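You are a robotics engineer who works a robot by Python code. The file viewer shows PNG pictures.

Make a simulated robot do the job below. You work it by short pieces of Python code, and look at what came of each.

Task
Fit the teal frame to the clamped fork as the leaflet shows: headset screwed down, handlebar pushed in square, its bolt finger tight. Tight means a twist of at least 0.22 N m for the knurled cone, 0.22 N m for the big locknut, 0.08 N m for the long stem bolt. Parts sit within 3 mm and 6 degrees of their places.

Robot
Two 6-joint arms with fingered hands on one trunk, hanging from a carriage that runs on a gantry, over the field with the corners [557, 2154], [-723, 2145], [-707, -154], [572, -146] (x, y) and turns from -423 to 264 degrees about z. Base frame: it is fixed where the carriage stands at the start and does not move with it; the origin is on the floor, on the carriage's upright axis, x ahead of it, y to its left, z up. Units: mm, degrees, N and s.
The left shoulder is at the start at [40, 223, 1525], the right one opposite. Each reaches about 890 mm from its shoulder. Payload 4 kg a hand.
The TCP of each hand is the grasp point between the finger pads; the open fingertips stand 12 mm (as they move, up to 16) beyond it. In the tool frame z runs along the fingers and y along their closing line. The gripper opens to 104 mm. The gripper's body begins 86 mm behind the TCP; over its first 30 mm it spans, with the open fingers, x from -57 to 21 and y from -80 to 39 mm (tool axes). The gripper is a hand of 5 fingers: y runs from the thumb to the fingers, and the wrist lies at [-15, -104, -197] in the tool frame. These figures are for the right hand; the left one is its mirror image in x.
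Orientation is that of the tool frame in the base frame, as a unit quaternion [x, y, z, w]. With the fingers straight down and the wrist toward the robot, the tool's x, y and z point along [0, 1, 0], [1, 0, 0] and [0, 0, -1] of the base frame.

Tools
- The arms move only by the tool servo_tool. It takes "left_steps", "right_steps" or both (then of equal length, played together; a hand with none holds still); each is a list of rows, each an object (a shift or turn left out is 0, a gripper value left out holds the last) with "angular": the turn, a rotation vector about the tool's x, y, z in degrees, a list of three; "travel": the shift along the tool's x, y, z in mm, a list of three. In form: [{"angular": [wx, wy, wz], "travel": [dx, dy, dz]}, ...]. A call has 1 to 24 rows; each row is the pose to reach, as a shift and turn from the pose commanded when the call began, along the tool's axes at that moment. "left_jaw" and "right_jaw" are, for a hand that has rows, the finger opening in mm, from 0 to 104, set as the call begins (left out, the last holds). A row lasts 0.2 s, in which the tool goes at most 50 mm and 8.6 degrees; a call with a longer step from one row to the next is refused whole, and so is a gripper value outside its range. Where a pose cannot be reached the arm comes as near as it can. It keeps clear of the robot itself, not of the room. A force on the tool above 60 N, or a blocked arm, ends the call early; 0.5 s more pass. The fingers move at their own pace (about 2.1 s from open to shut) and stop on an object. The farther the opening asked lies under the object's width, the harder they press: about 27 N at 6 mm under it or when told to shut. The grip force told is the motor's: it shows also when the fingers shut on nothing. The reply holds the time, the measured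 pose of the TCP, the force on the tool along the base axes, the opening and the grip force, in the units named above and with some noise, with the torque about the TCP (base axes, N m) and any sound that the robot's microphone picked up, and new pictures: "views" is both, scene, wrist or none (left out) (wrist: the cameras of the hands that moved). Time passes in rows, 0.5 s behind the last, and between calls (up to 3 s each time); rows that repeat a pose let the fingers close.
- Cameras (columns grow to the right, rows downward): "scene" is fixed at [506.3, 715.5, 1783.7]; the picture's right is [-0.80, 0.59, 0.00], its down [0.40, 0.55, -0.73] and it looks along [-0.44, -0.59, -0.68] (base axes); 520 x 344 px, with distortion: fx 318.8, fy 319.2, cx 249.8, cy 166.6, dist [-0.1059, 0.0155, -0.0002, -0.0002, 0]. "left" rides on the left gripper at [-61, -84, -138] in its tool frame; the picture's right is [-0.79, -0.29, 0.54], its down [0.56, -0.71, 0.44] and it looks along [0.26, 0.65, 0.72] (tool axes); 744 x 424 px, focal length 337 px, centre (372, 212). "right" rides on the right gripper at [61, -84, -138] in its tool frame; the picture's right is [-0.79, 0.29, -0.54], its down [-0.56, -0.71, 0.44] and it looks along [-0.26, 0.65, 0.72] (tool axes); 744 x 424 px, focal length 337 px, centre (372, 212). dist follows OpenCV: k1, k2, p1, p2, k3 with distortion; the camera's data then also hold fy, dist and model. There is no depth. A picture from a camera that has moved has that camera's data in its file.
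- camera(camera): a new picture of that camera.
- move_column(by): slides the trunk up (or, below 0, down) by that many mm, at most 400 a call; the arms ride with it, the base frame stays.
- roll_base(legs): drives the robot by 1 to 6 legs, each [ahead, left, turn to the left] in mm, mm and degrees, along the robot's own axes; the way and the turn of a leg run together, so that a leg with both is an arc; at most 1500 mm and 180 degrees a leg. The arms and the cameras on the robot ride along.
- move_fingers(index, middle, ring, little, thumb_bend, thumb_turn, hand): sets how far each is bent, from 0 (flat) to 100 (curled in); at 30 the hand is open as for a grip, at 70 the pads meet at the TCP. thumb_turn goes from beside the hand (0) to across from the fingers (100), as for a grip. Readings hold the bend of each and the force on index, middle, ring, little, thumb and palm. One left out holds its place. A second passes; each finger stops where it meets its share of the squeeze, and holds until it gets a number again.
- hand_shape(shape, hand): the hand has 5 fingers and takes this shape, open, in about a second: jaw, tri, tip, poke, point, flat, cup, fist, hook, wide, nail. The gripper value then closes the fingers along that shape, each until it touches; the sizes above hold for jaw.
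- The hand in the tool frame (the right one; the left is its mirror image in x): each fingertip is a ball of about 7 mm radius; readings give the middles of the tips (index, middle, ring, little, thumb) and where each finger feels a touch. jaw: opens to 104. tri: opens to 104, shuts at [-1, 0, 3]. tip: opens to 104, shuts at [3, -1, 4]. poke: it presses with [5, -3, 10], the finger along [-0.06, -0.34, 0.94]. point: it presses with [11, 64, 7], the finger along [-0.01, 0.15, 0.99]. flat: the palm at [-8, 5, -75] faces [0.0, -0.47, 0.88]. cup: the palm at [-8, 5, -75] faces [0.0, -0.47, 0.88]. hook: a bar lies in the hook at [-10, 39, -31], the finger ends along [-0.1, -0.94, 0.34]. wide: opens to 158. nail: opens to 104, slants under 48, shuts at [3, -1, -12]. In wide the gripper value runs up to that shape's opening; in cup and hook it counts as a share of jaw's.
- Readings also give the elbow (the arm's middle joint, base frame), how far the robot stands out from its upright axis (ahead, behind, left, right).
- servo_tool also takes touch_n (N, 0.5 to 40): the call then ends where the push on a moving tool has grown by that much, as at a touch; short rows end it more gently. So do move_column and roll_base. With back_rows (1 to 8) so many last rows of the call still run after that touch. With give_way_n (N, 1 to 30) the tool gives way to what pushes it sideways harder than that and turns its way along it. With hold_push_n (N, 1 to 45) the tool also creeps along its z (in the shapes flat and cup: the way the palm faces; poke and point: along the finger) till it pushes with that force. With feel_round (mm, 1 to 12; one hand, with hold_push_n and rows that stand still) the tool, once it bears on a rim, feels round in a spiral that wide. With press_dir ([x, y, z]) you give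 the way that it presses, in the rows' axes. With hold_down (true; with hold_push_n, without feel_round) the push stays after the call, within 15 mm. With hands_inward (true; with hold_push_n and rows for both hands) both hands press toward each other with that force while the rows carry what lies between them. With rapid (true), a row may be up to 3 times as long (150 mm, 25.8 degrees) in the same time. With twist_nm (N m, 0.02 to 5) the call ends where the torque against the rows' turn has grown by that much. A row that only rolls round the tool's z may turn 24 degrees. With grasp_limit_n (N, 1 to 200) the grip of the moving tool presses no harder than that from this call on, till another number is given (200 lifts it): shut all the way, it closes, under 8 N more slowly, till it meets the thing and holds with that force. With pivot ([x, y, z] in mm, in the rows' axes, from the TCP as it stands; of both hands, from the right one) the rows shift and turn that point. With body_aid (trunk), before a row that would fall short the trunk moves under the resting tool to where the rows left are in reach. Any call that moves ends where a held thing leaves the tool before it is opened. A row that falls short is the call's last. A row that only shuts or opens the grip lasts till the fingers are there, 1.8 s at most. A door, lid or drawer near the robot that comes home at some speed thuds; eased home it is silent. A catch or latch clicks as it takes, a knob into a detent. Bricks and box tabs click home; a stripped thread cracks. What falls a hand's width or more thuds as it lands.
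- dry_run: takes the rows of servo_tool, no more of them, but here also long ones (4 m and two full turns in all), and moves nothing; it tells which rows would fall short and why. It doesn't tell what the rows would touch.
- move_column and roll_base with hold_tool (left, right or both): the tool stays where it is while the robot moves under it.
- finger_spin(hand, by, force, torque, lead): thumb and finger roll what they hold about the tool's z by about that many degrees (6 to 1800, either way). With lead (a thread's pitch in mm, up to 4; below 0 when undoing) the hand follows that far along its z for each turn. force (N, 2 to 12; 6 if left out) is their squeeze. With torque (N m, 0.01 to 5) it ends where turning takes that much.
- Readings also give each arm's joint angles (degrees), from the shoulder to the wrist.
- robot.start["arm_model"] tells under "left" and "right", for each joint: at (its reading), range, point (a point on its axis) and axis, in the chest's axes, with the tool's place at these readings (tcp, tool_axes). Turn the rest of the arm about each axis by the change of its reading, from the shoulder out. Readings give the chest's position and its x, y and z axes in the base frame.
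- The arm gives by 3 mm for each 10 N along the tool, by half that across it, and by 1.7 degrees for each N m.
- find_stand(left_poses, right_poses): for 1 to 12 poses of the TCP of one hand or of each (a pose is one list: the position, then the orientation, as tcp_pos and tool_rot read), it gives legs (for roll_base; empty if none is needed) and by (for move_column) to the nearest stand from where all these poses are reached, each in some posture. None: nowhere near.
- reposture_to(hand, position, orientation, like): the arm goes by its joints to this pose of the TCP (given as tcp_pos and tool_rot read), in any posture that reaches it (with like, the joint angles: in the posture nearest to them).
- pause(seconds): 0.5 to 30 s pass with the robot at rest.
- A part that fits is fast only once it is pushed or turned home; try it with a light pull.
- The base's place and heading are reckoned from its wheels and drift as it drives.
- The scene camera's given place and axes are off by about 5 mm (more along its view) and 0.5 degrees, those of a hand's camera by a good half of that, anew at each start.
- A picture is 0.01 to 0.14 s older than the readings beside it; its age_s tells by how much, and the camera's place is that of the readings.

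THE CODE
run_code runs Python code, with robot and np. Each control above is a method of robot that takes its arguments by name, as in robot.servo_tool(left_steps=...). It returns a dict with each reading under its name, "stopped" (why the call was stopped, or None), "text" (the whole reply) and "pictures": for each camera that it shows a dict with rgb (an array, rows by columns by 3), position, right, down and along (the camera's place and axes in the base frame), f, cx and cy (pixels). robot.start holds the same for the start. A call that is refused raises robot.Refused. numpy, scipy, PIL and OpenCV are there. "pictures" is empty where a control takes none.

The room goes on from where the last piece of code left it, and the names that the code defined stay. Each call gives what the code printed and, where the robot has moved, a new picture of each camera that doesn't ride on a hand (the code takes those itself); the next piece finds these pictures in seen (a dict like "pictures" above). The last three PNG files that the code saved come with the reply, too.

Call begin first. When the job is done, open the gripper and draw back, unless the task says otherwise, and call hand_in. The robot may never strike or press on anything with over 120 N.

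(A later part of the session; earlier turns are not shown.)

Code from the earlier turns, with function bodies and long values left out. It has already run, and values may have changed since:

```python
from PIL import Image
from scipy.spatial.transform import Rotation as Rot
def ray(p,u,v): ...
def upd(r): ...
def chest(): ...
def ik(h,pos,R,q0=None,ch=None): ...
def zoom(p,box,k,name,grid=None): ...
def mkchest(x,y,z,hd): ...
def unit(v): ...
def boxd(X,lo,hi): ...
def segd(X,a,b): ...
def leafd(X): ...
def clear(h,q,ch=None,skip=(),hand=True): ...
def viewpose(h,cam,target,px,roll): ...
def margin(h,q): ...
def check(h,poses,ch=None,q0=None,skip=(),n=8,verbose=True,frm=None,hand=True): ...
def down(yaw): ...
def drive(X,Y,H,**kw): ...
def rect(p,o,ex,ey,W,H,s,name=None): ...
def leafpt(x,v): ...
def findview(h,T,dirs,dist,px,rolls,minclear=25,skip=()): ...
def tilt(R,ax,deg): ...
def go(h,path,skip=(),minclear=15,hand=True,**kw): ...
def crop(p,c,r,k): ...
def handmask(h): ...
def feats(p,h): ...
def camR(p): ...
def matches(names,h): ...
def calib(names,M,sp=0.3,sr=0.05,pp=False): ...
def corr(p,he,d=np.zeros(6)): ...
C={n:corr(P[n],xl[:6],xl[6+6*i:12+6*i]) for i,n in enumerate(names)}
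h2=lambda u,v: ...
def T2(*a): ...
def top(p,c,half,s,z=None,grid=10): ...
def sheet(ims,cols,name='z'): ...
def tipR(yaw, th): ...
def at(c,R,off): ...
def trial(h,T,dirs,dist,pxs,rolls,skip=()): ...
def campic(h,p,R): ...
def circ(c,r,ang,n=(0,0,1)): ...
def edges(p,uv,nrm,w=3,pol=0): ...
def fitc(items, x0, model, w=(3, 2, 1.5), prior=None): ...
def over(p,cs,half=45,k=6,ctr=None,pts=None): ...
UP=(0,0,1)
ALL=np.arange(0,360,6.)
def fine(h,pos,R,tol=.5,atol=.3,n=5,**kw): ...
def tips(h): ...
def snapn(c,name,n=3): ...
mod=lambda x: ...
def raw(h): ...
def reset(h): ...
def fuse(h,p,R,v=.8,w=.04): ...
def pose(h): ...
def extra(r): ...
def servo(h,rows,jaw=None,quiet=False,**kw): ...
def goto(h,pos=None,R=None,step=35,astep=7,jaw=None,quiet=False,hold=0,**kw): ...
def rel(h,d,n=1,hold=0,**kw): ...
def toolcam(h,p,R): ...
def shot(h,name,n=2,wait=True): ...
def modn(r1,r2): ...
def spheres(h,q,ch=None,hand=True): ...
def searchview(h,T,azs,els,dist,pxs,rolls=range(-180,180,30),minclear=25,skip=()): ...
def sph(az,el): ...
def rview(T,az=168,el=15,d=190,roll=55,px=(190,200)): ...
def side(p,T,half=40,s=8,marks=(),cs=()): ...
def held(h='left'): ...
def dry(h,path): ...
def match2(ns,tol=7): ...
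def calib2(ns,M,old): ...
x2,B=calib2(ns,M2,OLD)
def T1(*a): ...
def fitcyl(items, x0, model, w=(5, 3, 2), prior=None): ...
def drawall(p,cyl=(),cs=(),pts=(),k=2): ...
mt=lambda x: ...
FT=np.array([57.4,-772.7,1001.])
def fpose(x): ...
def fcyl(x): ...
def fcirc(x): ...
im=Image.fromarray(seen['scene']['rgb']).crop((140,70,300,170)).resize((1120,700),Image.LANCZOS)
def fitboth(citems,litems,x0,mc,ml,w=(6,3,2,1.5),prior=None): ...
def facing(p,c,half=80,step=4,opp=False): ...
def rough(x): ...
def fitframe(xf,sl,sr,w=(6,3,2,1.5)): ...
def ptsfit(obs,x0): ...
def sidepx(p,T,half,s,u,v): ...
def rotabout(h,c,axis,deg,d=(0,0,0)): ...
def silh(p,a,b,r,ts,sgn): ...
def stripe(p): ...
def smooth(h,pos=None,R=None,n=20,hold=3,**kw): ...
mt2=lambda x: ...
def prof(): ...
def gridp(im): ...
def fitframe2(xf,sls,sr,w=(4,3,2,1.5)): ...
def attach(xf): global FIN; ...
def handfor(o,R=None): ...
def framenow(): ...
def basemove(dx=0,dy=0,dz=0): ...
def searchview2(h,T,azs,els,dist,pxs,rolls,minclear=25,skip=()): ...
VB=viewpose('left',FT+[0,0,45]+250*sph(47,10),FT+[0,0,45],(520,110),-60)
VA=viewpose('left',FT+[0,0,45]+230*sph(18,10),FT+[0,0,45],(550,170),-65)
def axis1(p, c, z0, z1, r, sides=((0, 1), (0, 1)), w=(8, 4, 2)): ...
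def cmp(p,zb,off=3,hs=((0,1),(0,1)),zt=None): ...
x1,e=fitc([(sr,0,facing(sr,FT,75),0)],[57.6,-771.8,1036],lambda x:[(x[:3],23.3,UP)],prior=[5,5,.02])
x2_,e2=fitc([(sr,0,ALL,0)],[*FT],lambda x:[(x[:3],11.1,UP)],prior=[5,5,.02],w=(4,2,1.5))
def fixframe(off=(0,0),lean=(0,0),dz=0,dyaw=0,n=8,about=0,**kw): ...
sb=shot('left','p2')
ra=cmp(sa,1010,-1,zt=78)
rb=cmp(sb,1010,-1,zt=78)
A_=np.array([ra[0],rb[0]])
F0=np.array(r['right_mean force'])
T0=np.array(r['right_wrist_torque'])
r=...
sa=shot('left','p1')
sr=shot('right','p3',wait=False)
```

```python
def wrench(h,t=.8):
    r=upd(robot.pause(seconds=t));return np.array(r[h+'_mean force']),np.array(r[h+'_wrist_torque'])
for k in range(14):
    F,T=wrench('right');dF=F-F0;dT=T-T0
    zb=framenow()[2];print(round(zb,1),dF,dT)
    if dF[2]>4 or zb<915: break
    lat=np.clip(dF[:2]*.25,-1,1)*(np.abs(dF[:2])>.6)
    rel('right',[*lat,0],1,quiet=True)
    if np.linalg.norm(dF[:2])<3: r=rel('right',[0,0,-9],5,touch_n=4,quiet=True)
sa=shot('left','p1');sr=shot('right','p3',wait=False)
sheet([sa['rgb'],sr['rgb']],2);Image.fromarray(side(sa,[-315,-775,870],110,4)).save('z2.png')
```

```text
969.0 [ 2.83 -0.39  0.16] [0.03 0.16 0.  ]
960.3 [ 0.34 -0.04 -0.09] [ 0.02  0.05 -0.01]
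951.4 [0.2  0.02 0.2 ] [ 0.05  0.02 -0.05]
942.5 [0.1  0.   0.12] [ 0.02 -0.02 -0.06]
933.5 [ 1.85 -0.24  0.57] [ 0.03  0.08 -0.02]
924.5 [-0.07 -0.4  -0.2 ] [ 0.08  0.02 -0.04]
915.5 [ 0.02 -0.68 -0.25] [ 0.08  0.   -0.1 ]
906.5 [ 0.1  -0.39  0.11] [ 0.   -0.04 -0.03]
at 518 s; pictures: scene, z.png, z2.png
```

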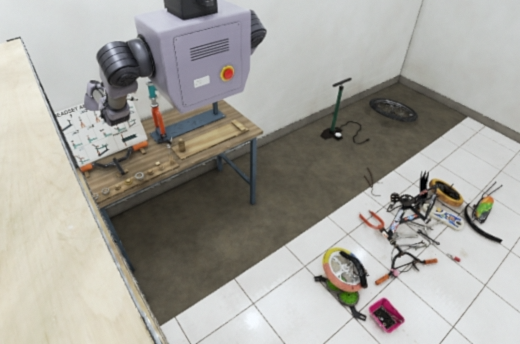

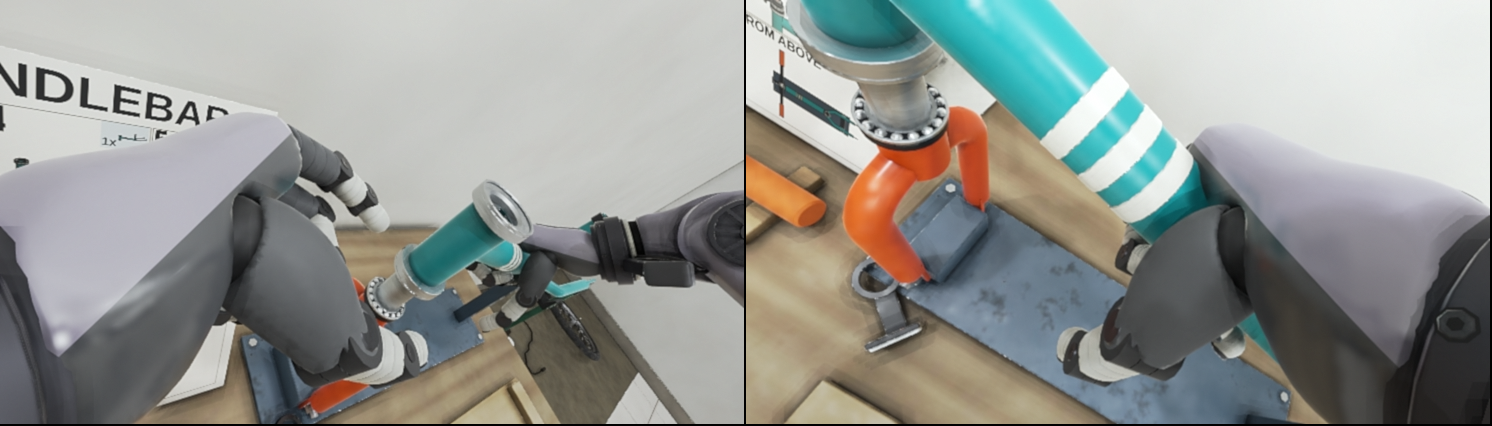

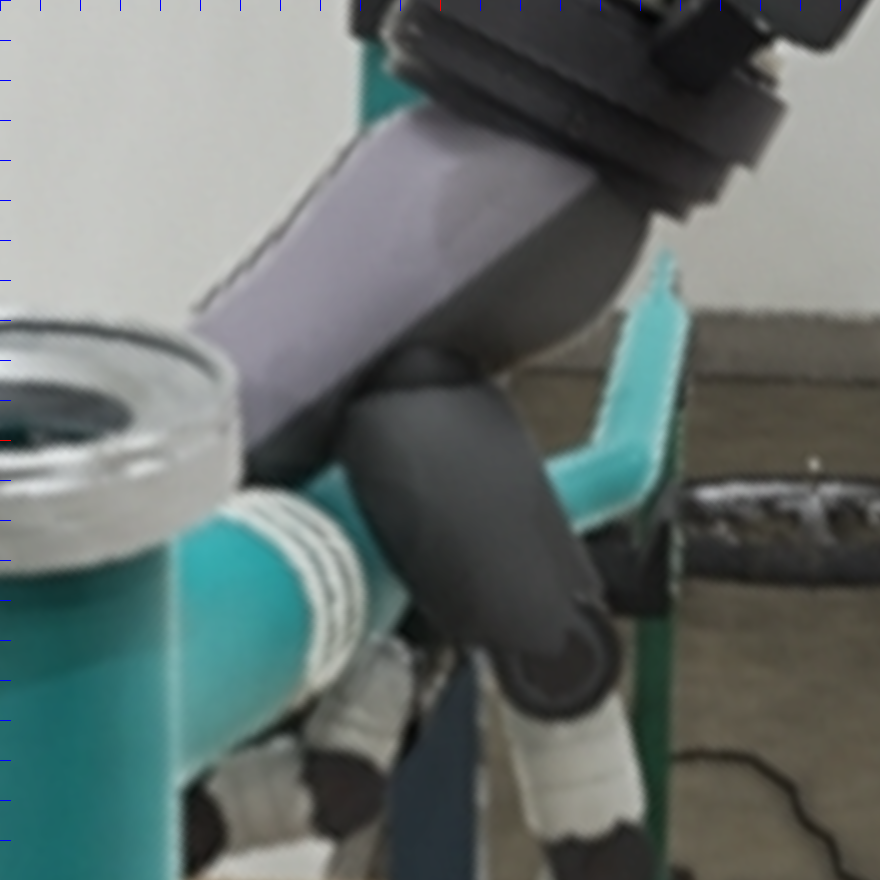

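```python
def onx(p,uv,x):
    o,d=ray(p,*uv);return o+d*(x-o[0])/d[0]
Tq=np.array([-315,-775,870.])
print('bend',onx(sa,sidepx(sa,Tq,110,4,625,468),57.4-318),'stay end',onx(sa,sidepx(sa,Tq,110,4,660,305),57.4-444),'cheek outer base',onx(sa,sidepx(sa,Tq,110,4,672,612),-300),'post right',onx(sa,sidepx(sa,Tq,110,4,477,760),-303))
pp=C['p1']
sheet([side(C['o2'],[-315,-775,845],80,5),top(B['f4'],[-315,-775,838],80,5)],2)
```

```text
bend [-260.6  -726.29  885.08] stay end [-386.6  -723.46  885.49] cheek outer base [-300.   -715.48  832.87] post right [-303.   -763.98  787.56]
at 518 s; pictures: z.png
```

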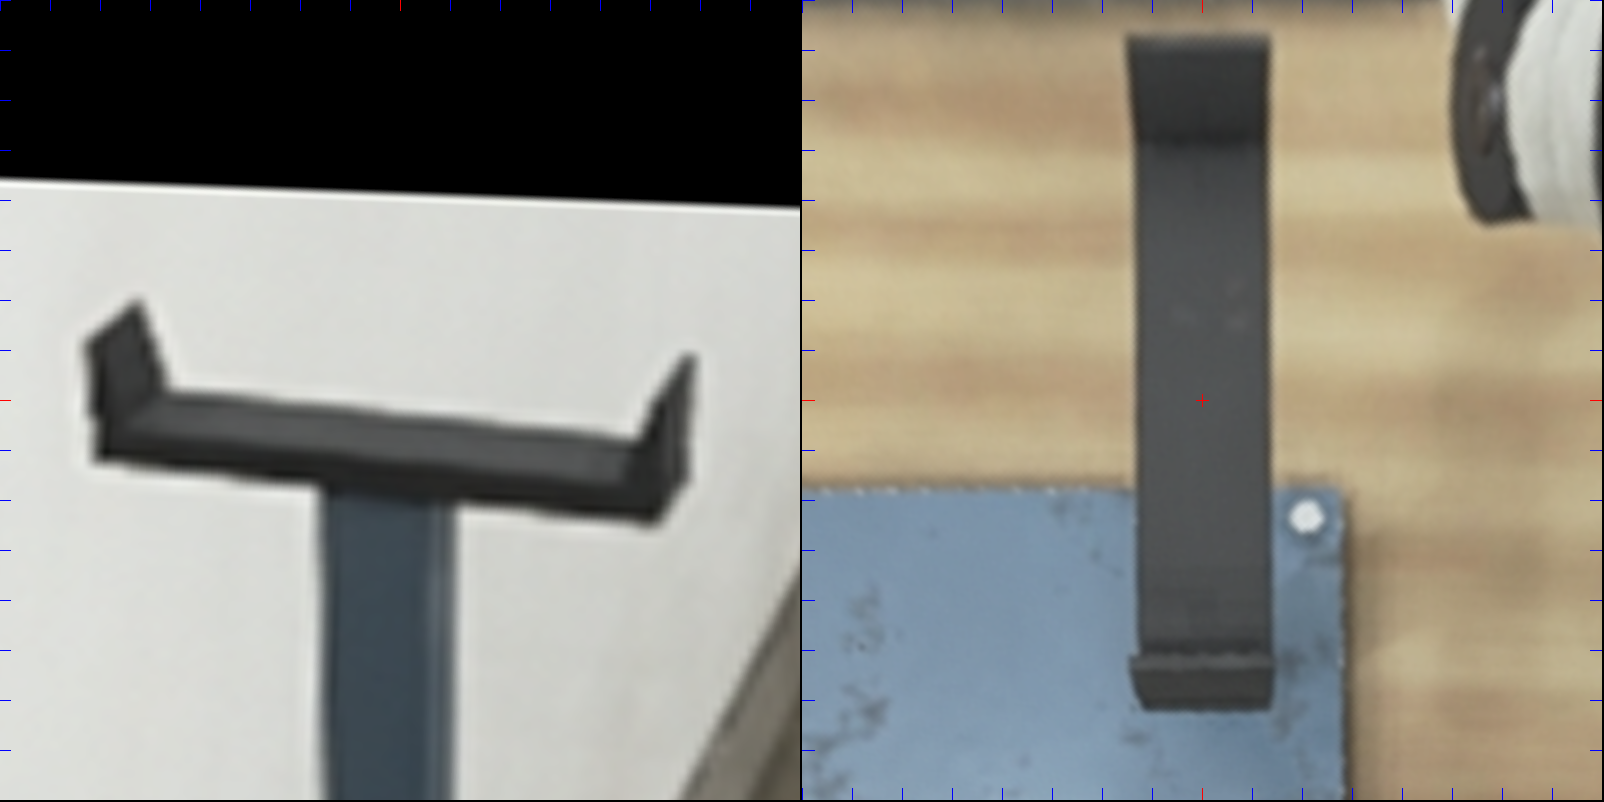

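```python
fixframe(dyaw=1.7,n=5,quiet=True)
for k in range(16):
    F,T=wrench('right');dF=F-F0;dT=T-T0
    zb=framenow()[2];print(round(zb,1),dF,dT)
    if dF[2]>2.5 or zb<864: break
    lat=np.clip(dF[:2]*.25,-1,1)*(np.abs(dF[:2])>.6)
    if np.any(lat): rel('right',[*lat,0],1,quiet=True)
    if np.linalg.norm(dF[:2])<3: r=rel('right',[0,0,-7 if zb>885 else -2.5],4,touch_n=4,quiet=True)
sa=shot('left','p1');sr=shot('right','p3',wait=False)
sheet([side(sa,[57,-773,920],90,4),side(sa,[-315,-775,860],90,4)],2);Image.fromarray(sr['rgb']).save('z2.png')
```

```text
far along as the tool got
  right [-73.2, -763.3, 857.4] [0.989, 0.06, 0.097, -0.099] F [-0.9, -1.6, -5.7] T [0.2, -0.76, -0.18] gap 43.2 gf 24.9 ff [6.4, 3.3, 10.3, 11.0, 0.0, 18.0] J [35.9, -5.1, 0.0, 48.2, 9.2, -58.7, -3.7]
   est [ -73.2  -763.64  857.4 ]
   >> ["stopped in row 3 (right hand): the force on the tool changed by as much as was asked; the commanded pose now lies on the row's line, as far along as the tool got"]
902.9 [-1.17 -1.33  2.24] [ 0.22 -0.16 -0.19]
t 530.6 stopped: stopped in row 4 (right hand): the force on the tool changed by as much as was asked; the commanded pose now lies on the row's line, as far along as the tool got
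  right [-73.1, -763.7, 857.3] [0.989, 0.06, 0.097, -0.099] F [-0.7, -1.1, -6.3] T [0.2, -0.78, -0.12] gap 43.2 gf 24.0 ff [6.3, 3.3, 10.2, 11.2, 0.1, 16.6] J [36.0, -5.2, 0.0, 48.0, 9.2, -58.6, -3.7]
   est [ -73.3  -763.64  857.3 ]
   >> ["stopped in row 4 (right hand): the force on the tool changed by as much as was asked; the commanded pose now lies on the row's line, as far along as the tool got"]
902.9 [-1.41 -1.05  1.74] [ 0.16 -0.15 -0.18]
t 532.9 stopped: stopped in row 3 (right hand): the force on the tool changed by as much as was asked; the commanded pose now lies on the row's line, as far along as the tool got
  right [-73.9, -764.6, 858.8] [0.989, 0.061, 0.095, -0.099] F [-0.1, -1.3, -6.7] T [0.15, -0.66, -0.1] gap 43.2 gf 24.0 ff [6.3, 3.3, 10.2, 11.6, 0.0, 16.4] J [36.2, -5.1, 0.0, 47.6, 9.2, -58.4, -3.9]
   est [ -73.68 -764.05  858.8 ]
   >> ["stopped in row 3 (right hand): the force on the tool changed by as much as was asked; the commanded pose now lies on the row's line, as far along as the tool got"]
904.4 [-0.09 -0.69  1.89] [ 0.11 -0.06 -0.11]
t 535.1 stopped: stopped in row 3 (right hand): the force on the tool changed by as much as was asked; the commanded pose now lies on the row's line, as far along as the tool got
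  right [-73.9, -764.4, 858.7] [0.989, 0.06, 0.096, -0.1] F [-0.7, -0.7, -7.5] T [0.17, -0.7, -0.13] gap 43.2 gf 23.5 ff [6.3, 3.2, 10.3, 11.5, 0.0, 16.3] J [36.2, -5.2, 0.0, 47.7, 9.1, -58.5, -3.8]
   est [ -73.79 -764.41  858.7 ]
   >> ["stopped in row 3 (right hand): the force on the tool changed by as much as was asked; the commanded pose now lies on the row's line, as far along as the tool got"]
904.3 [-0.38 -1.12  1.22] [ 0.13 -0.07 -0.11]
t 537.5 stopped: stopped in row 3 (right hand): the force on the tool changed by as much as was asked; the commanded pose now lies on the row's line, as far along as the tool got
  right [-73.9, -764.2, 858.7] [0.989, 0.061, 0.096, -0.1] F [0.6, -0.6, -7.0] T [0.2, -0.65, -0.11] gap 43.2 gf 23.9 ff [6.3, 3.4, 10.5, 11.8, 0.0, 16.4] J [36.2, -5.1, 0.0, 47.8, 9.1, -58.5, -3.8]
   est [ -73.9  -764.65  858.7 ]
   >> ["stopped in row 3 (right hand): the force on the tool changed by as much as was asked; the commanded pose now lies on the row's line, as far along as the tool got"]
904.3 [ 0.46 -0.95  0.9 ] [ 0.16 -0.03 -0.15]
t 539.7 stopped: stopped in row 3 (right hand): the force on the tool changed by as much as was asked; the commanded pose now lies on the row's line, as far along as the tool got
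  right [-74.0, -764.0, 858.7] [0.989, 0.061, 0.096, -0.099] F [1.4, -0.8, -7.3] T [0.22, -0.65, -0.13] gap 43.2 gf 23.5 ff [6.3, 3.3, 10.6, 11.4, 0.1, 16.7] J [36.1, -5.1, 0.0, 47.8, 9.1, -58.6, -3.8]
   est [ -73.95 -764.54  858.7 ]
   >> ["stopped in row 3 (right hand): the force on the tool changed by as much as was asked; the commanded pose now lies on the row's line, as far along as the tool got"]
904.3 [ 0.71 -0.95  1.13] [ 0.18  0.   -0.15]
t 541.8 stopped: stopped in row 3 (right hand): the force on the tool changed by as much as was asked; the commanded pose now lies on the row's line, as far along as the tool got
  right [-73.9, -764.4, 858.4] [0.989, 0.061, 0.096, -0.1] F [-0.6, -1.4, -6.2] T [0.2, -0.7, -0.1] gap 43.2 gf 24.7 ff [6.2, 3.3, 10.3, 11.5, 0.1, 16.9] J [36.2, -5.1, 0.0, 47.6, 9.1, -58.4, -3.8]
   est [ -73.89 -764.38  858.4 ]
   >> ["stopped in row 3 (right hand): the force on the tool changed by as much as was asked; the commanded pose now lies on the row's line, as far along as the tool got"]
904.0 [ 0.07 -1.15  1.57] [ 0.11 -0.09 -0.15]
t 544.0 stopped: stopped in row 3 (right hand): the force on the tool changed by as much as was asked; the commanded pose now lies on the row's line, as far along as the tool got
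  right [-73.9, -764.1, 858.5] [0.988, 0.061, 0.095, -0.1] F [1.2, -2.0, -7.5] T [0.24, -0.63, -0.13] gap 43.2 gf 24.1 ff [6.2, 3.3, 10.6, 11.0, 0.0, 16.7] J [36.2, -5.1, 0.0, 47.7, 9.1, -58.5, -3.8]
   est [ -73.89 -764.48  858.5 ]
   >> ["stopped in row 3 (right hand): the force on the tool changed by as much as was asked; the commanded pose now lies on the row's line, as far along as the tool got"]
904.1 [ 0.52 -1.31  1.33] [ 0.21 -0.04 -0.15]
t 546.2 stopped: stopped in row 3 (right hand): the force on the tool changed by as much as was asked; the commanded pose now lies on the row's line, as far along as the tool got
  right [-73.9, -764.4, 858.5] [0.989, 0.061, 0.095, -0.099] F [1.2, -1.0, -7.6] T [0.19, -0.66, -0.12] gap 43.2 gf 23.1 ff [6.3, 3.3, 10.6, 11.1, 0.0, 16.1] J [36.3, -5.1, 0.0, 47.5, 9.1, -58.4, -3.8]
   est [ -73.9  -764.45  858.5 ]
   >> ["stopped in row 3 (right hand): the force on the tool changed by as much as was asked; the commanded pose now lies on the row's line, as far along as the tool got"]
904.1 [-0.14 -1.06  1.34] [ 0.16 -0.1  -0.17]
t 549.0 stopped: stopped in row 3 (right hand): the force on the tool changed by as much as was asked; the commanded pose now lies on the row's line, as far along as the tool got
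  right [-73.3, -765.4, 856.9] [0.989, 0.061, 0.095, -0.098] F [-2.4, -1.8, -8.7] T [0.18, -0.73, -0.09] gap 43.5 gf 23.2 ff [6.3, 3.2, 10.4, 10.8, 0.1, 15.8] J [36.3, -5.2, 0.0, 47.4, 9.2, -58.3, -3.8]
   est [ -73.8  -764.61  856.9 ]
   >> ["stopped in row 3 (right hand): the force on the tool changed by as much as was asked; the commanded pose now lies on the row's line, as far along as the tool got"]
902.5 [-1.82 -0.98  1.3 ] [ 0.13 -0.12 -0.14]
t 551.1 stopped: stopped in row 3 (right hand): the force on the tool changed by as much as was asked; the commanded pose now lies on the row's line, as far along as the tool got
  right [-73.4, -764.9, 857.1] [0.988, 0.061, 0.096, -0.1] F [-1.3, -0.1, -7.6] T [0.19, -0.75, -0.17] gap 43.1 gf 23.4 ff [6.2, 3.2, 10.5, 10.3, 0.1, 15.7] J [36.2, -5.2, 0.0, 47.6, 9.1, -58.4, -3.8]
   est [ -73.77 -765.08  857.1 ]
   >> ["stopped in row 3 (right hand): the force on the tool changed by as much as was asked; the commanded pose now lies on the row's line, as far along as the tool got"]
902.7 [-1.41 -0.98  0.21] [ 0.14 -0.12 -0.19]
t 553.6 stopped: stopped in row 3 (right hand): the force on the tool changed by as much as was asked; the commanded pose now lies on the row's line, as far along as the tool got
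  right [-73.4, -765.6, 856.8] [0.989, 0.061, 0.096, -0.099] F [-0.4, -1.0, -7.3] T [0.19, -0.7, -0.11] gap 43.3 gf 23.1 ff [6.3, 3.2, 10.4, 10.8, 0.1, 15.4] J [36.4, -5.2, 0.0, 47.2, 9.1, -58.3, -3.8]
   est [ -73.81 -765.41  856.8 ]
   >> ["stopped in row 3 (right hand): the force on the tool changed by as much as was asked; the commanded pose now lies on the row's line, as far along as the tool got"]
902.5 [-1.06 -0.7   0.44] [ 0.16 -0.08 -0.14]
t 556.1 stopped: stopped in row 3 (right hand): the force on the tool changed by as much as was asked; the commanded pose now lies on the row's line, as far along as the tool got
  right [-73.6, -765.3, 858.0] [0.989, 0.062, 0.095, -0.1] F [0.1, -0.9, -8.6] T [0.2, -0.64, -0.17] gap 43.3 gf 23.3 ff [6.2, 3.2, 10.6, 10.7, 0.1, 15.7] J [36.4, -5.2, 0.0, 47.3, 9.1, -58.3, -3.8]
   est [ -73.89 -765.39  858.  ]
   >> ["stopped in row 3 (right hand): the force on the tool changed by as much as was asked; the commanded pose now lies on the row's line, as far along as the tool got"]
at 557 s; pictures: scene, z.png, z2.png
```

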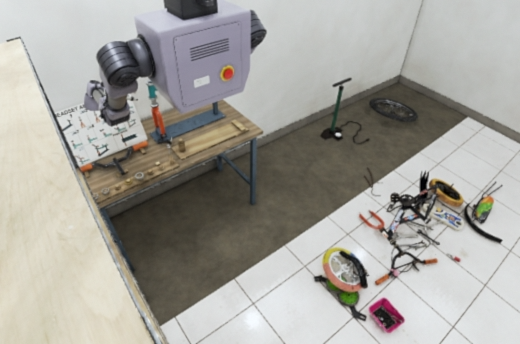

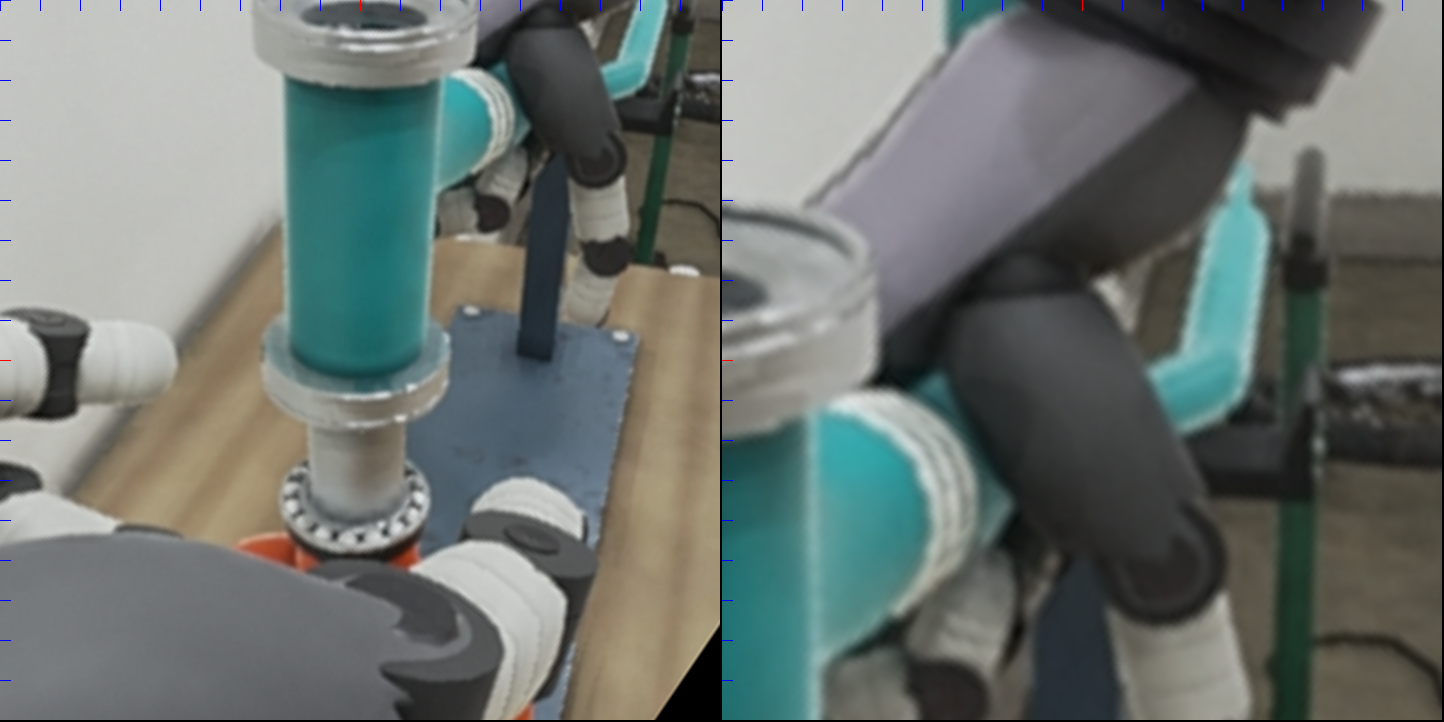

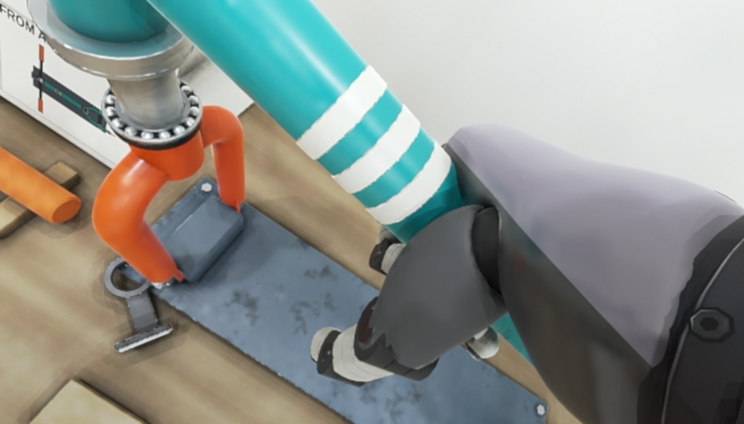

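```python
rel('right',[0,0,4],2,quiet=True)
F,T=wrench('right');print(F-F0,T-T0)
def cmp2(p,zb):
    xs,e1,ex,m1=axis1(p,[FT[0],FT[1],-1],878,zb-17,12.5,w=(4,2))
    xh,e2,ex,m2=axis1(p,[FT[0],FT[1],-1],zb+15,zb+76,17,w=(5,3,2))
    th=np.degrees((xh[1]-xh[0])/61);print('ex',ex[:2],'steerer',xs,'head',xh,'tilt',round(th,2),round(e2,2));return ex[:2],th,m1+m2
VA2=(VA[0]+[15,0,-45],VA[1]);VB2=(VB[0]+[25,-15,-45],VB[1])
go('left',[VA2],step=20,astep=4,skip=('frame',));sa=shot('left','p1');ra=cmp2(sa,908)
go('left',[VB2],step=20,astep=4,skip=('frame',));sb=shot('left','p2');rb=cmp2(sb,908)
print('lean',np.linalg.solve(np.array([ra[0],rb[0]]),[ra[1],rb[1]]))
sheet([side(sa,[57,-773,945],80,4.5),side(sb,[57,-773,945],80,4.5)],2)
```

```text
[-0.57 -0.21 -0.46] [ 0.08  0.07 -0.05]
check left err 0.4 margin 19 dq 23 clear (70, 'fork', 'f0') q [ 48.   4.   0.  21.  79. -64. -23.]
t 559.0 stopped: None
  left [169.6, -750.1, 922.9] [0.825, -0.061, -0.553, -0.098] F [-0.6, -0.3, 0.6] T [0.01, 0.02, 0.01] gap 58.2 gf 0.0 ff [0.0, 0.1, 0.1, 0.0, 0.0, 0.0] J [43.5, 3.7, 0.0, 29.0, 77.8, -64.1, -19.0]
ex [-0.29  0.96] steerer [-0.94 -2.58 13.19] head [-1.64 -0.61 16.9 ] tilt 0.96 0.29
check left err 0.0 margin 21 dq 37 clear (80, 'fork', 'f0') q [ 11.  -2.   0.  83.  53. -51.  12.]
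t 560.9 stopped: None
  left [167.3, -695.3, 922.1] [0.853, 0.066, -0.517, 0.006] F [1.1, 0.5, 0.5] T [-0.04, -0.06, 0.01] gap 58.2 gf 0.1 ff [0.1, 0.0, 0.1, 0.0, 0.1, 0.0] J [10.3, -2.4, 0.0, 83.4, 52.4, -51.0, 12.1]
ex [-0.65  0.76] steerer [-0.86 -0.03 12.63] head [-0.78  1.57 16.68] tilt 2.21 0.21
lean [-3.5  -0.06]
at 561 s; pictures: scene, z.png
```

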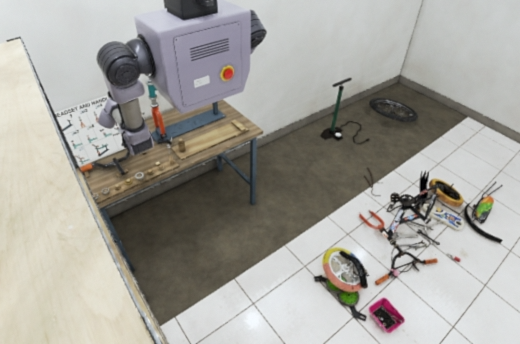

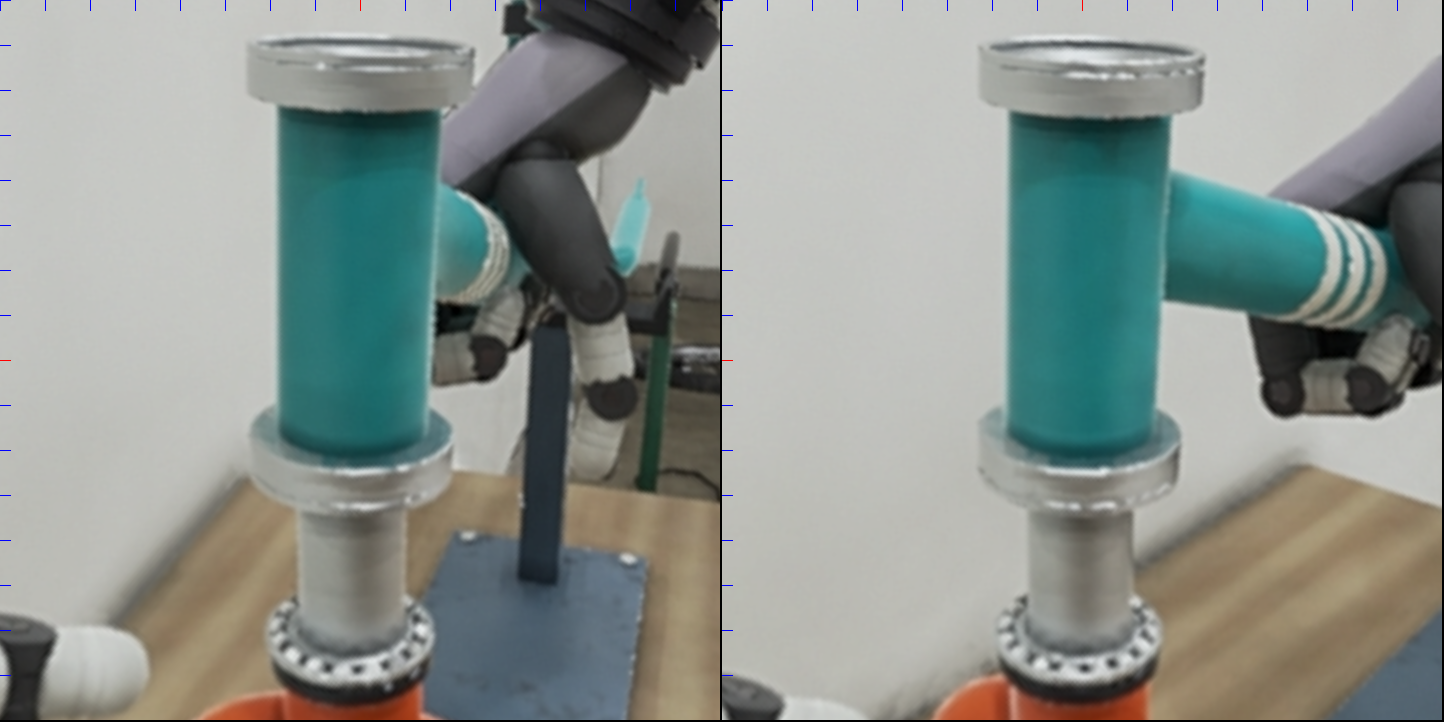

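```python
import inspect
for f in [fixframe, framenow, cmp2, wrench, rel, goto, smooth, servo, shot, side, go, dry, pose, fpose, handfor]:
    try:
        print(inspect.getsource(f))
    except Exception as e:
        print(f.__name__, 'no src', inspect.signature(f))
```

```text
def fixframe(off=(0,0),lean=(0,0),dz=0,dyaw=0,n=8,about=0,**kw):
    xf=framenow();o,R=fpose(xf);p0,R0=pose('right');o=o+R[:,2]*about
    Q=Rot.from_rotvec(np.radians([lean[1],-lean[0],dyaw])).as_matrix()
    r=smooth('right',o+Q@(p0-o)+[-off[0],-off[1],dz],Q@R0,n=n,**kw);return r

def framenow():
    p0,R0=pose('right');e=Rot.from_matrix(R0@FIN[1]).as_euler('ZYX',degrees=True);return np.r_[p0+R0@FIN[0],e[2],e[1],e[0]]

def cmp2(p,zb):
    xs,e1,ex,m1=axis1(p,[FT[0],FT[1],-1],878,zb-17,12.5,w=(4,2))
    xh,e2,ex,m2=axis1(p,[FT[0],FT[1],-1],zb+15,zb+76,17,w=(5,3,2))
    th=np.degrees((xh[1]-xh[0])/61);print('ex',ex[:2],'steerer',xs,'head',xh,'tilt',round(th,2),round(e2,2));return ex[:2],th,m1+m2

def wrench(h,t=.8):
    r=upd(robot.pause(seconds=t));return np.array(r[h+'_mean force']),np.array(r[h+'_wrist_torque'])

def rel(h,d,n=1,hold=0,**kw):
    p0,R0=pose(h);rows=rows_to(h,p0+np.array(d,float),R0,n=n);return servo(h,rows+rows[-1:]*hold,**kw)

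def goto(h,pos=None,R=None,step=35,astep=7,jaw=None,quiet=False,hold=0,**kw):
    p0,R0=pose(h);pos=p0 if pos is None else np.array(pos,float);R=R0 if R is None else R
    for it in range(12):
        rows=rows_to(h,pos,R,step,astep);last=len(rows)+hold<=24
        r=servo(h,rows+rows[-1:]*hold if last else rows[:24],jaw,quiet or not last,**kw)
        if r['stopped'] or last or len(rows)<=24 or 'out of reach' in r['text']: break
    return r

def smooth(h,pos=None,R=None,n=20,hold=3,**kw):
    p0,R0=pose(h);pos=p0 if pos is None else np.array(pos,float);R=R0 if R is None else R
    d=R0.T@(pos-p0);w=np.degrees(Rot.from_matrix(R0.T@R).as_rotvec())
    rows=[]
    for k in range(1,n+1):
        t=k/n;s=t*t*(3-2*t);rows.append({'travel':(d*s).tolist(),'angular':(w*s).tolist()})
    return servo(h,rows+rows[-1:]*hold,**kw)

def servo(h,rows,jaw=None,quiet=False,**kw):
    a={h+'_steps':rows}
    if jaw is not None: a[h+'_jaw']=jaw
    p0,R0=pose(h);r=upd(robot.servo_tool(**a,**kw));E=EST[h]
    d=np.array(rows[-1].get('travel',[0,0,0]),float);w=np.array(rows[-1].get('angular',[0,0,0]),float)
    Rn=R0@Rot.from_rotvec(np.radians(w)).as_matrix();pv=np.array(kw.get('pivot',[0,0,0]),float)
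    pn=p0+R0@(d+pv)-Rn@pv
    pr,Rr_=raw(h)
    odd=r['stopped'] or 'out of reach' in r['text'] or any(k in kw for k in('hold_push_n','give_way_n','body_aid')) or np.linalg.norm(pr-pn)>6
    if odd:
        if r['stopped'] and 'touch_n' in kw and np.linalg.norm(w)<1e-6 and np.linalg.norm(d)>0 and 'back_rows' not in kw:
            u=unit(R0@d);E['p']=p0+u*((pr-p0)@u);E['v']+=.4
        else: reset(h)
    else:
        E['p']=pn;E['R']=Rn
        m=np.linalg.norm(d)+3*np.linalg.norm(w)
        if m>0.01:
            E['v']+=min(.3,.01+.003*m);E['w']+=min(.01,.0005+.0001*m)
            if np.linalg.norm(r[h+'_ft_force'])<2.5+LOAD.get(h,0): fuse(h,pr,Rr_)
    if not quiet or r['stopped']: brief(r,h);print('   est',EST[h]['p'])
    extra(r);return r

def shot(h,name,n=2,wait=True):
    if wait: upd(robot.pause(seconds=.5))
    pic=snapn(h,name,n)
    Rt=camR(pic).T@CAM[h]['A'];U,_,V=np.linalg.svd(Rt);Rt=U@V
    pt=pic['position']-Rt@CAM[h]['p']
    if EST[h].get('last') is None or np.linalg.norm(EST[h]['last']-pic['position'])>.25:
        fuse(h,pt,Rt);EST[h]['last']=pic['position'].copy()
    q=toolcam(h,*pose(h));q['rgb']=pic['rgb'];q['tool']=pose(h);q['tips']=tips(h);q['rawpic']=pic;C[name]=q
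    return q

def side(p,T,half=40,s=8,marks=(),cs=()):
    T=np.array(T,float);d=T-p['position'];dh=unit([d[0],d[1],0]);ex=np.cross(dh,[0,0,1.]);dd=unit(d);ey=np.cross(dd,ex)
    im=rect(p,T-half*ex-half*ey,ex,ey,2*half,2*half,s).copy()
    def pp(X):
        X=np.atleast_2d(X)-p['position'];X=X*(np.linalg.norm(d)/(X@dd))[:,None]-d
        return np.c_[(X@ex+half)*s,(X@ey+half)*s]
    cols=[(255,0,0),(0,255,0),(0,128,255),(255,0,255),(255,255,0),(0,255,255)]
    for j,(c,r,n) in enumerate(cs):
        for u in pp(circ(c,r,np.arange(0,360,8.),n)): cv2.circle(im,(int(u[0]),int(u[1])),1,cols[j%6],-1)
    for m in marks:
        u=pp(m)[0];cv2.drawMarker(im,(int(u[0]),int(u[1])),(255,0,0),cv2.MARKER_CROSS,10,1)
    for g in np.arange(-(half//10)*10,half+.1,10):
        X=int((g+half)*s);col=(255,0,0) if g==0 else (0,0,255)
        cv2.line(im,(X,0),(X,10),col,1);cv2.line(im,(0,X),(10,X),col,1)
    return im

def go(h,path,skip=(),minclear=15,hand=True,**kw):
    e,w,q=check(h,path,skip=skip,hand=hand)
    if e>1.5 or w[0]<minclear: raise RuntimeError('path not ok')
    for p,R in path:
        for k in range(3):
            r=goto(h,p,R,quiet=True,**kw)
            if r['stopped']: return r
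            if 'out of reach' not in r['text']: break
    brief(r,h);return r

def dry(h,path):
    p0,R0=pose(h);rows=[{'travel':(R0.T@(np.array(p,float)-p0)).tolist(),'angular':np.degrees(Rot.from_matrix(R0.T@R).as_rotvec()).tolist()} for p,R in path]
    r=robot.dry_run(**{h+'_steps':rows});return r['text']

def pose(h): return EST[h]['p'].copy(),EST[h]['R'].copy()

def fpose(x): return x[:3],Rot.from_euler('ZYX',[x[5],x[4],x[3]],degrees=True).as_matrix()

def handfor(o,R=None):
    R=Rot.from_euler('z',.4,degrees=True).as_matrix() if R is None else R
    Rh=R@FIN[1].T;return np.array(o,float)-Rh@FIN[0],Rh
at 561 s; pictures: none, as the robot has not moved
```

```python
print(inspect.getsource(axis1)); print(framenow(), wrench('right'), F0, T0)
print(VA2, VB2)
r=fixframe(lean=(-2.7,0),about=40,n=8)
print(framenow(), wrench('right'))
p=shot('left','f1')
e=cmp2(p,908)
im=side(p,[FT[0],FT[1],940],half=85,s=5,marks=e[2])
Image.fromarray(im).save('a.png')
```

```text
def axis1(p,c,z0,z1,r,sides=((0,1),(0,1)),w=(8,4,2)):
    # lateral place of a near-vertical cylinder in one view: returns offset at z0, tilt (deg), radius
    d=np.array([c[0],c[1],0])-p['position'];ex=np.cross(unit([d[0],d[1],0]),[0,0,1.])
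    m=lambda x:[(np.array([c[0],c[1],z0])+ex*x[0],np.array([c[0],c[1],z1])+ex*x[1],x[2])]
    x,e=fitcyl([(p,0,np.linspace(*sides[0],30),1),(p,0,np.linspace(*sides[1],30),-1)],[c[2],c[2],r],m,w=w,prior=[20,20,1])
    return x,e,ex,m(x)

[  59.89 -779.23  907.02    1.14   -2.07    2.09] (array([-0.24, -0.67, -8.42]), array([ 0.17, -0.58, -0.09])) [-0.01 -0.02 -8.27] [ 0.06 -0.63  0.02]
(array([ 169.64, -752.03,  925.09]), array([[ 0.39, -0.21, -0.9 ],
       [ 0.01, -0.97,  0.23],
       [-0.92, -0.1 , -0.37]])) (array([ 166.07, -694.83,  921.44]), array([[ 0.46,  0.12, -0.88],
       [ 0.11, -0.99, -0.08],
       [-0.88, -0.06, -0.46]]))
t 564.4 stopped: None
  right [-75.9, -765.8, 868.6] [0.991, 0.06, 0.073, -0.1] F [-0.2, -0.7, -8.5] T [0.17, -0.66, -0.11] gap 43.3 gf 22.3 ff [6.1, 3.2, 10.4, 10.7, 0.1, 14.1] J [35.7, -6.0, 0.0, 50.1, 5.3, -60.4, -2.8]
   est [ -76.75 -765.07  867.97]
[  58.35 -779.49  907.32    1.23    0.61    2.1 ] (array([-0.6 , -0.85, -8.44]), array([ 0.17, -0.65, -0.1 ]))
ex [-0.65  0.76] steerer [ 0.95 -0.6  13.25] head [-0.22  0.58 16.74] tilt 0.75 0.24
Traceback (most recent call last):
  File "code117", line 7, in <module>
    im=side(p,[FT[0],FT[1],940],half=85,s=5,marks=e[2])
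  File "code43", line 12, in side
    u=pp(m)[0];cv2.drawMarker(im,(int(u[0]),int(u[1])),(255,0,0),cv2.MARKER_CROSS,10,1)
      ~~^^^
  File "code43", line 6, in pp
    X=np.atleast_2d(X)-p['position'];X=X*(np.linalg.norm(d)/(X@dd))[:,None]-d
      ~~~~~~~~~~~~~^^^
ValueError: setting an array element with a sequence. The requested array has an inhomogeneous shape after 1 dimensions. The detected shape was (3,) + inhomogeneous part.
at 566 s; pictures: scene
```

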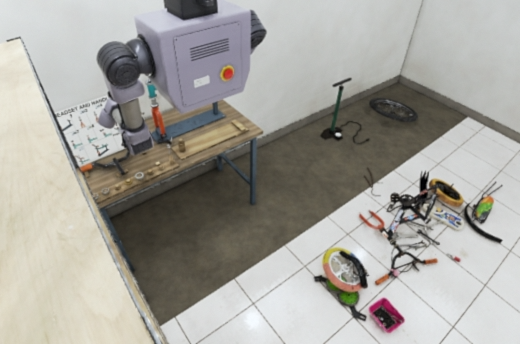

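```python
im1=side(p,[FT[0],FT[1],940],half=85,s=4)
r=go('left',[VA2],skip=('frame','fork'),minclear=5)
p2=shot('left','f2');e2=cmp2(p2,908)
im2=side(p2,[FT[0],FT[1],940],half=85,s=4)
Image.fromarray(np.hstack([im1,im2])).save('a.png')
```

```text
check left err 0.4 margin 19 dq 45 clear (93, 'leaf', 'f3') q [ 48.   4.   0.  21.  79. -64. -23.]
t 567.1 stopped: None
  left [170.1, -754.2, 926.8] [0.826, -0.062, -0.551, -0.098] F [-0.2, -0.9, -0.4] T [-0.01, 0.04, -0.02] gap 58.2 gf 0.1 ff [0.1, 0.0, 0.0, 0.0, 0.0, 0.1] J [45.4, 3.8, 0.0, 26.0, 78.1, -64.0, -20.3]
ex [-0.29  0.96] steerer [-0.54 -0.39 12.99] head [ 0.3  0.8 16.5] tilt 0.47 0.21
at 568 s; pictures: scene, a.png
```

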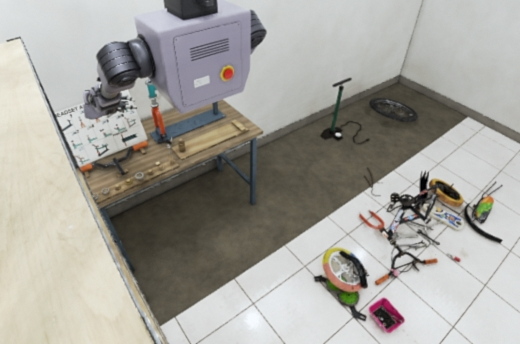

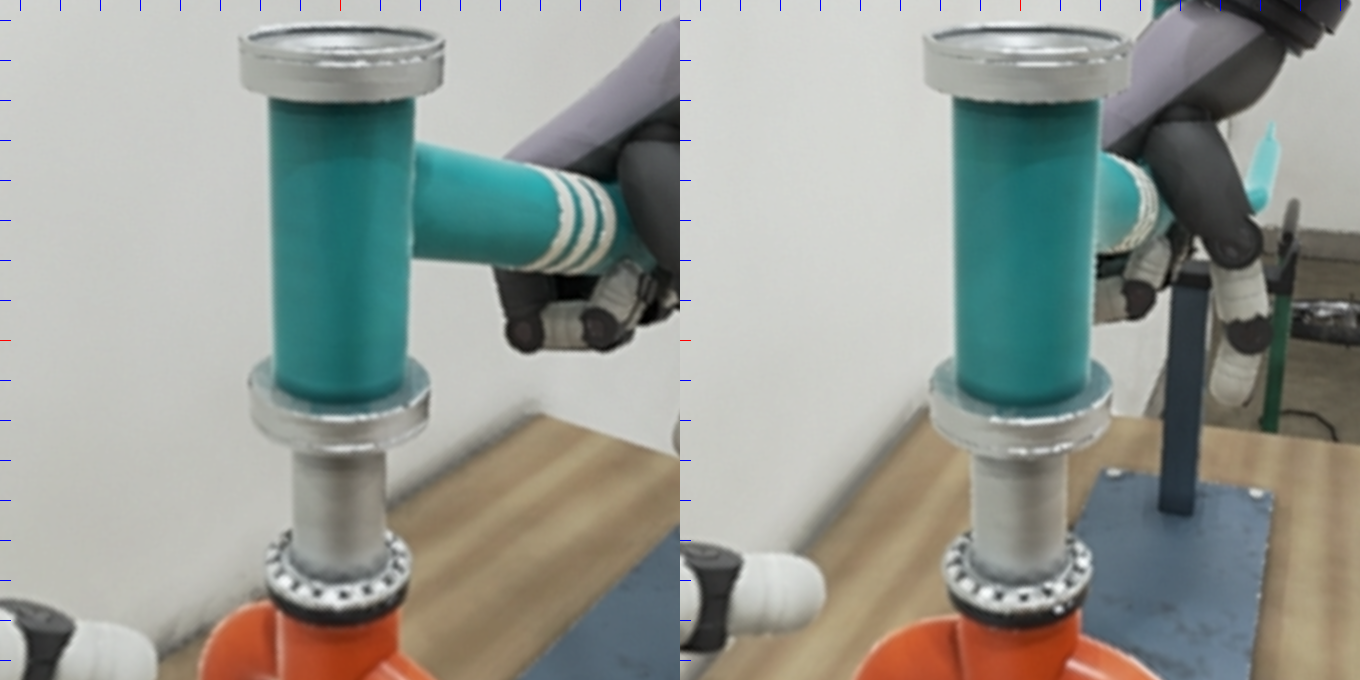

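```python
r=fixframe(lean=(-0.8,0.2),off=(0,0.5),about=40,n=4,quiet=True)
F,T=wrench('right');print(F,T)
for i in range(5):
    r=rel('right',[0,0,-2],n=2,hold=1,quiet=True)
    F,T=wrench('right',.5);print(i,framenow()[:3],F-F0,T-T0)
    if F[2]-F0[2]>2: break
```

```text
[ 0.91  0.14 -8.27] [ 0.1  -0.59  0.02]
0 [  57.79 -779.63  905.19] [ 3.03 -0.05  0.36] [ 0.04  0.11 -0.01]
1 [  57.74 -779.81  903.41] [ 2.16 -0.93  0.07] [ 0.04  0.1  -0.08]
2 [  57.8  -779.83  901.45] [ 2.12 -1.04  1.3 ] [ 0.15 -0.01 -0.13]
3 [  57.86 -779.93  899.74] [ 0.63 -0.78  1.42] [ 0.15 -0.12 -0.16]
4 [  57.72 -780.09  897.78] [ 2.44 -0.84  0.96] [ 0.18 -0.05 -0.13]
at 577 s; pictures: scene
```

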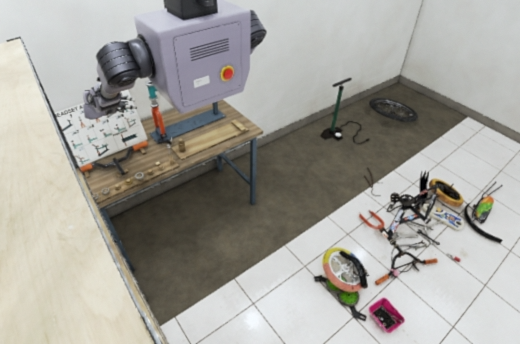

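```python
p3=shot('left','f3');e3=cmp2(p3,898)
im3=side(p3,[FT[0],FT[1],940],half=85,s=4)
Image.fromarray(np.hstack([im2,im3])).save('a.png')
```

```text
ex [-0.29  0.96] steerer [ 0.41 -0.41 16.44] head [ 0.   -0.31 16.37] tilt -0.29 0.2
at 577 s; pictures: scene, a.png
```

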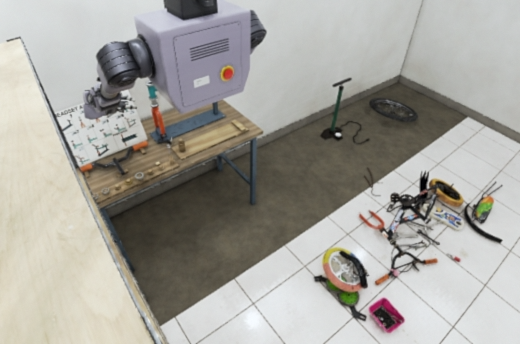

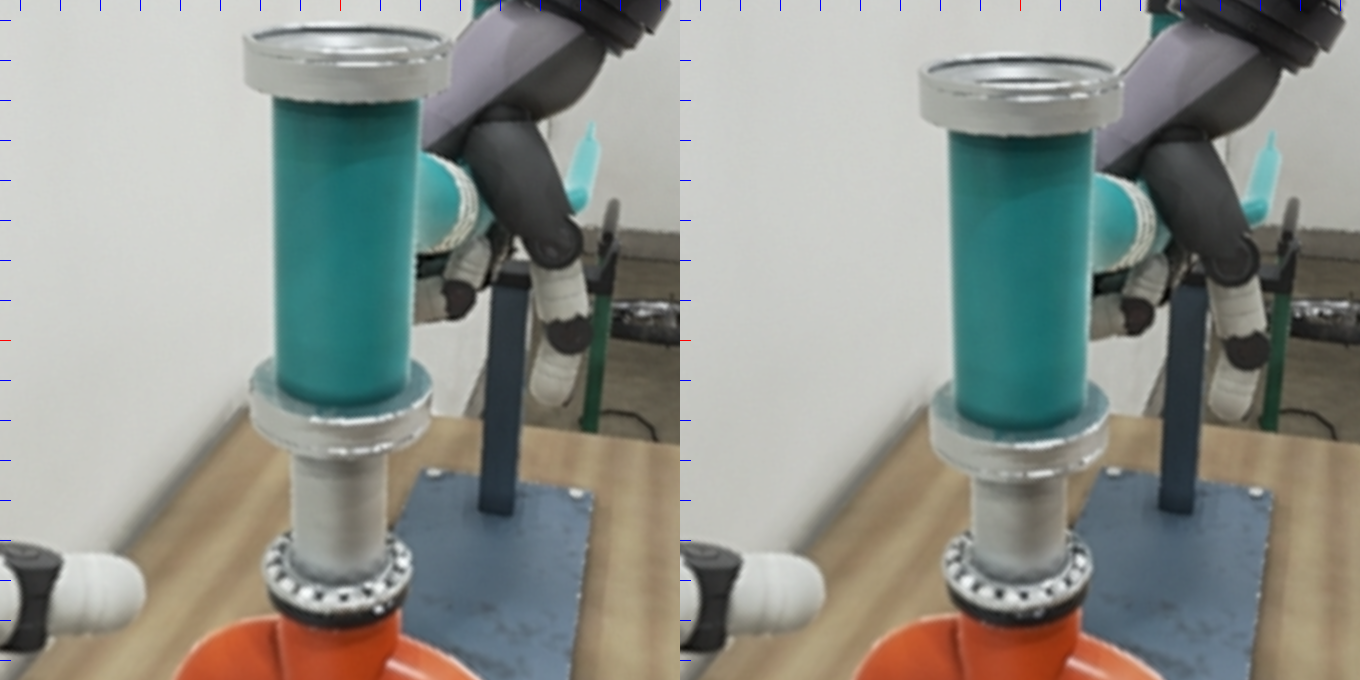

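```python
for i in range(7):
    dF=F-F0
    r=rel('right',[np.clip(.15*dF[0],-.5,.5),np.clip(.15*dF[1],-.5,.5),-2.5],n=2,hold=1,quiet=True)
    F,T=wrench('right',.5);print(i,framenow()[:3],F-F0,T-T0)
    if F[2]-F0[2]>3: break
p3=shot('left','f3')
im4=side(p3,[FT[0],FT[1],940],half=85,s=4)
Image.fromarray(np.hstack([im3,im4])).save('a.png')
```

```text
0 [  58.07 -780.28  895.43] [ 1.87 -0.82  0.43] [ 0.17 -0.05 -0.13]
1 [  58.3  -780.42  893.12] [ 0.14 -0.98  0.37] [ 0.18 -0.1  -0.2 ]
2 [  58.26 -780.51  890.57] [ 1.51 -1.07  0.13] [ 0.19 -0.08 -0.09]
3 [  58.31 -780.63  888.11] [ 1.68 -0.5   0.46] [ 0.15 -0.02 -0.04]
4 [  58.5  -780.91  885.48] [ 2.2  -0.58  0.07] [ 0.1  -0.03 -0.07]
5 [  58.75 -781.05  882.81] [ 0.   -0.61 -0.26] [ 0.16 -0.06 -0.06]
6 [  58.62 -781.31  880.35] [-0.39 -1.14  0.07] [ 0.17 -0.18 -0.18]
at 587 s; pictures: scene, a.png
```

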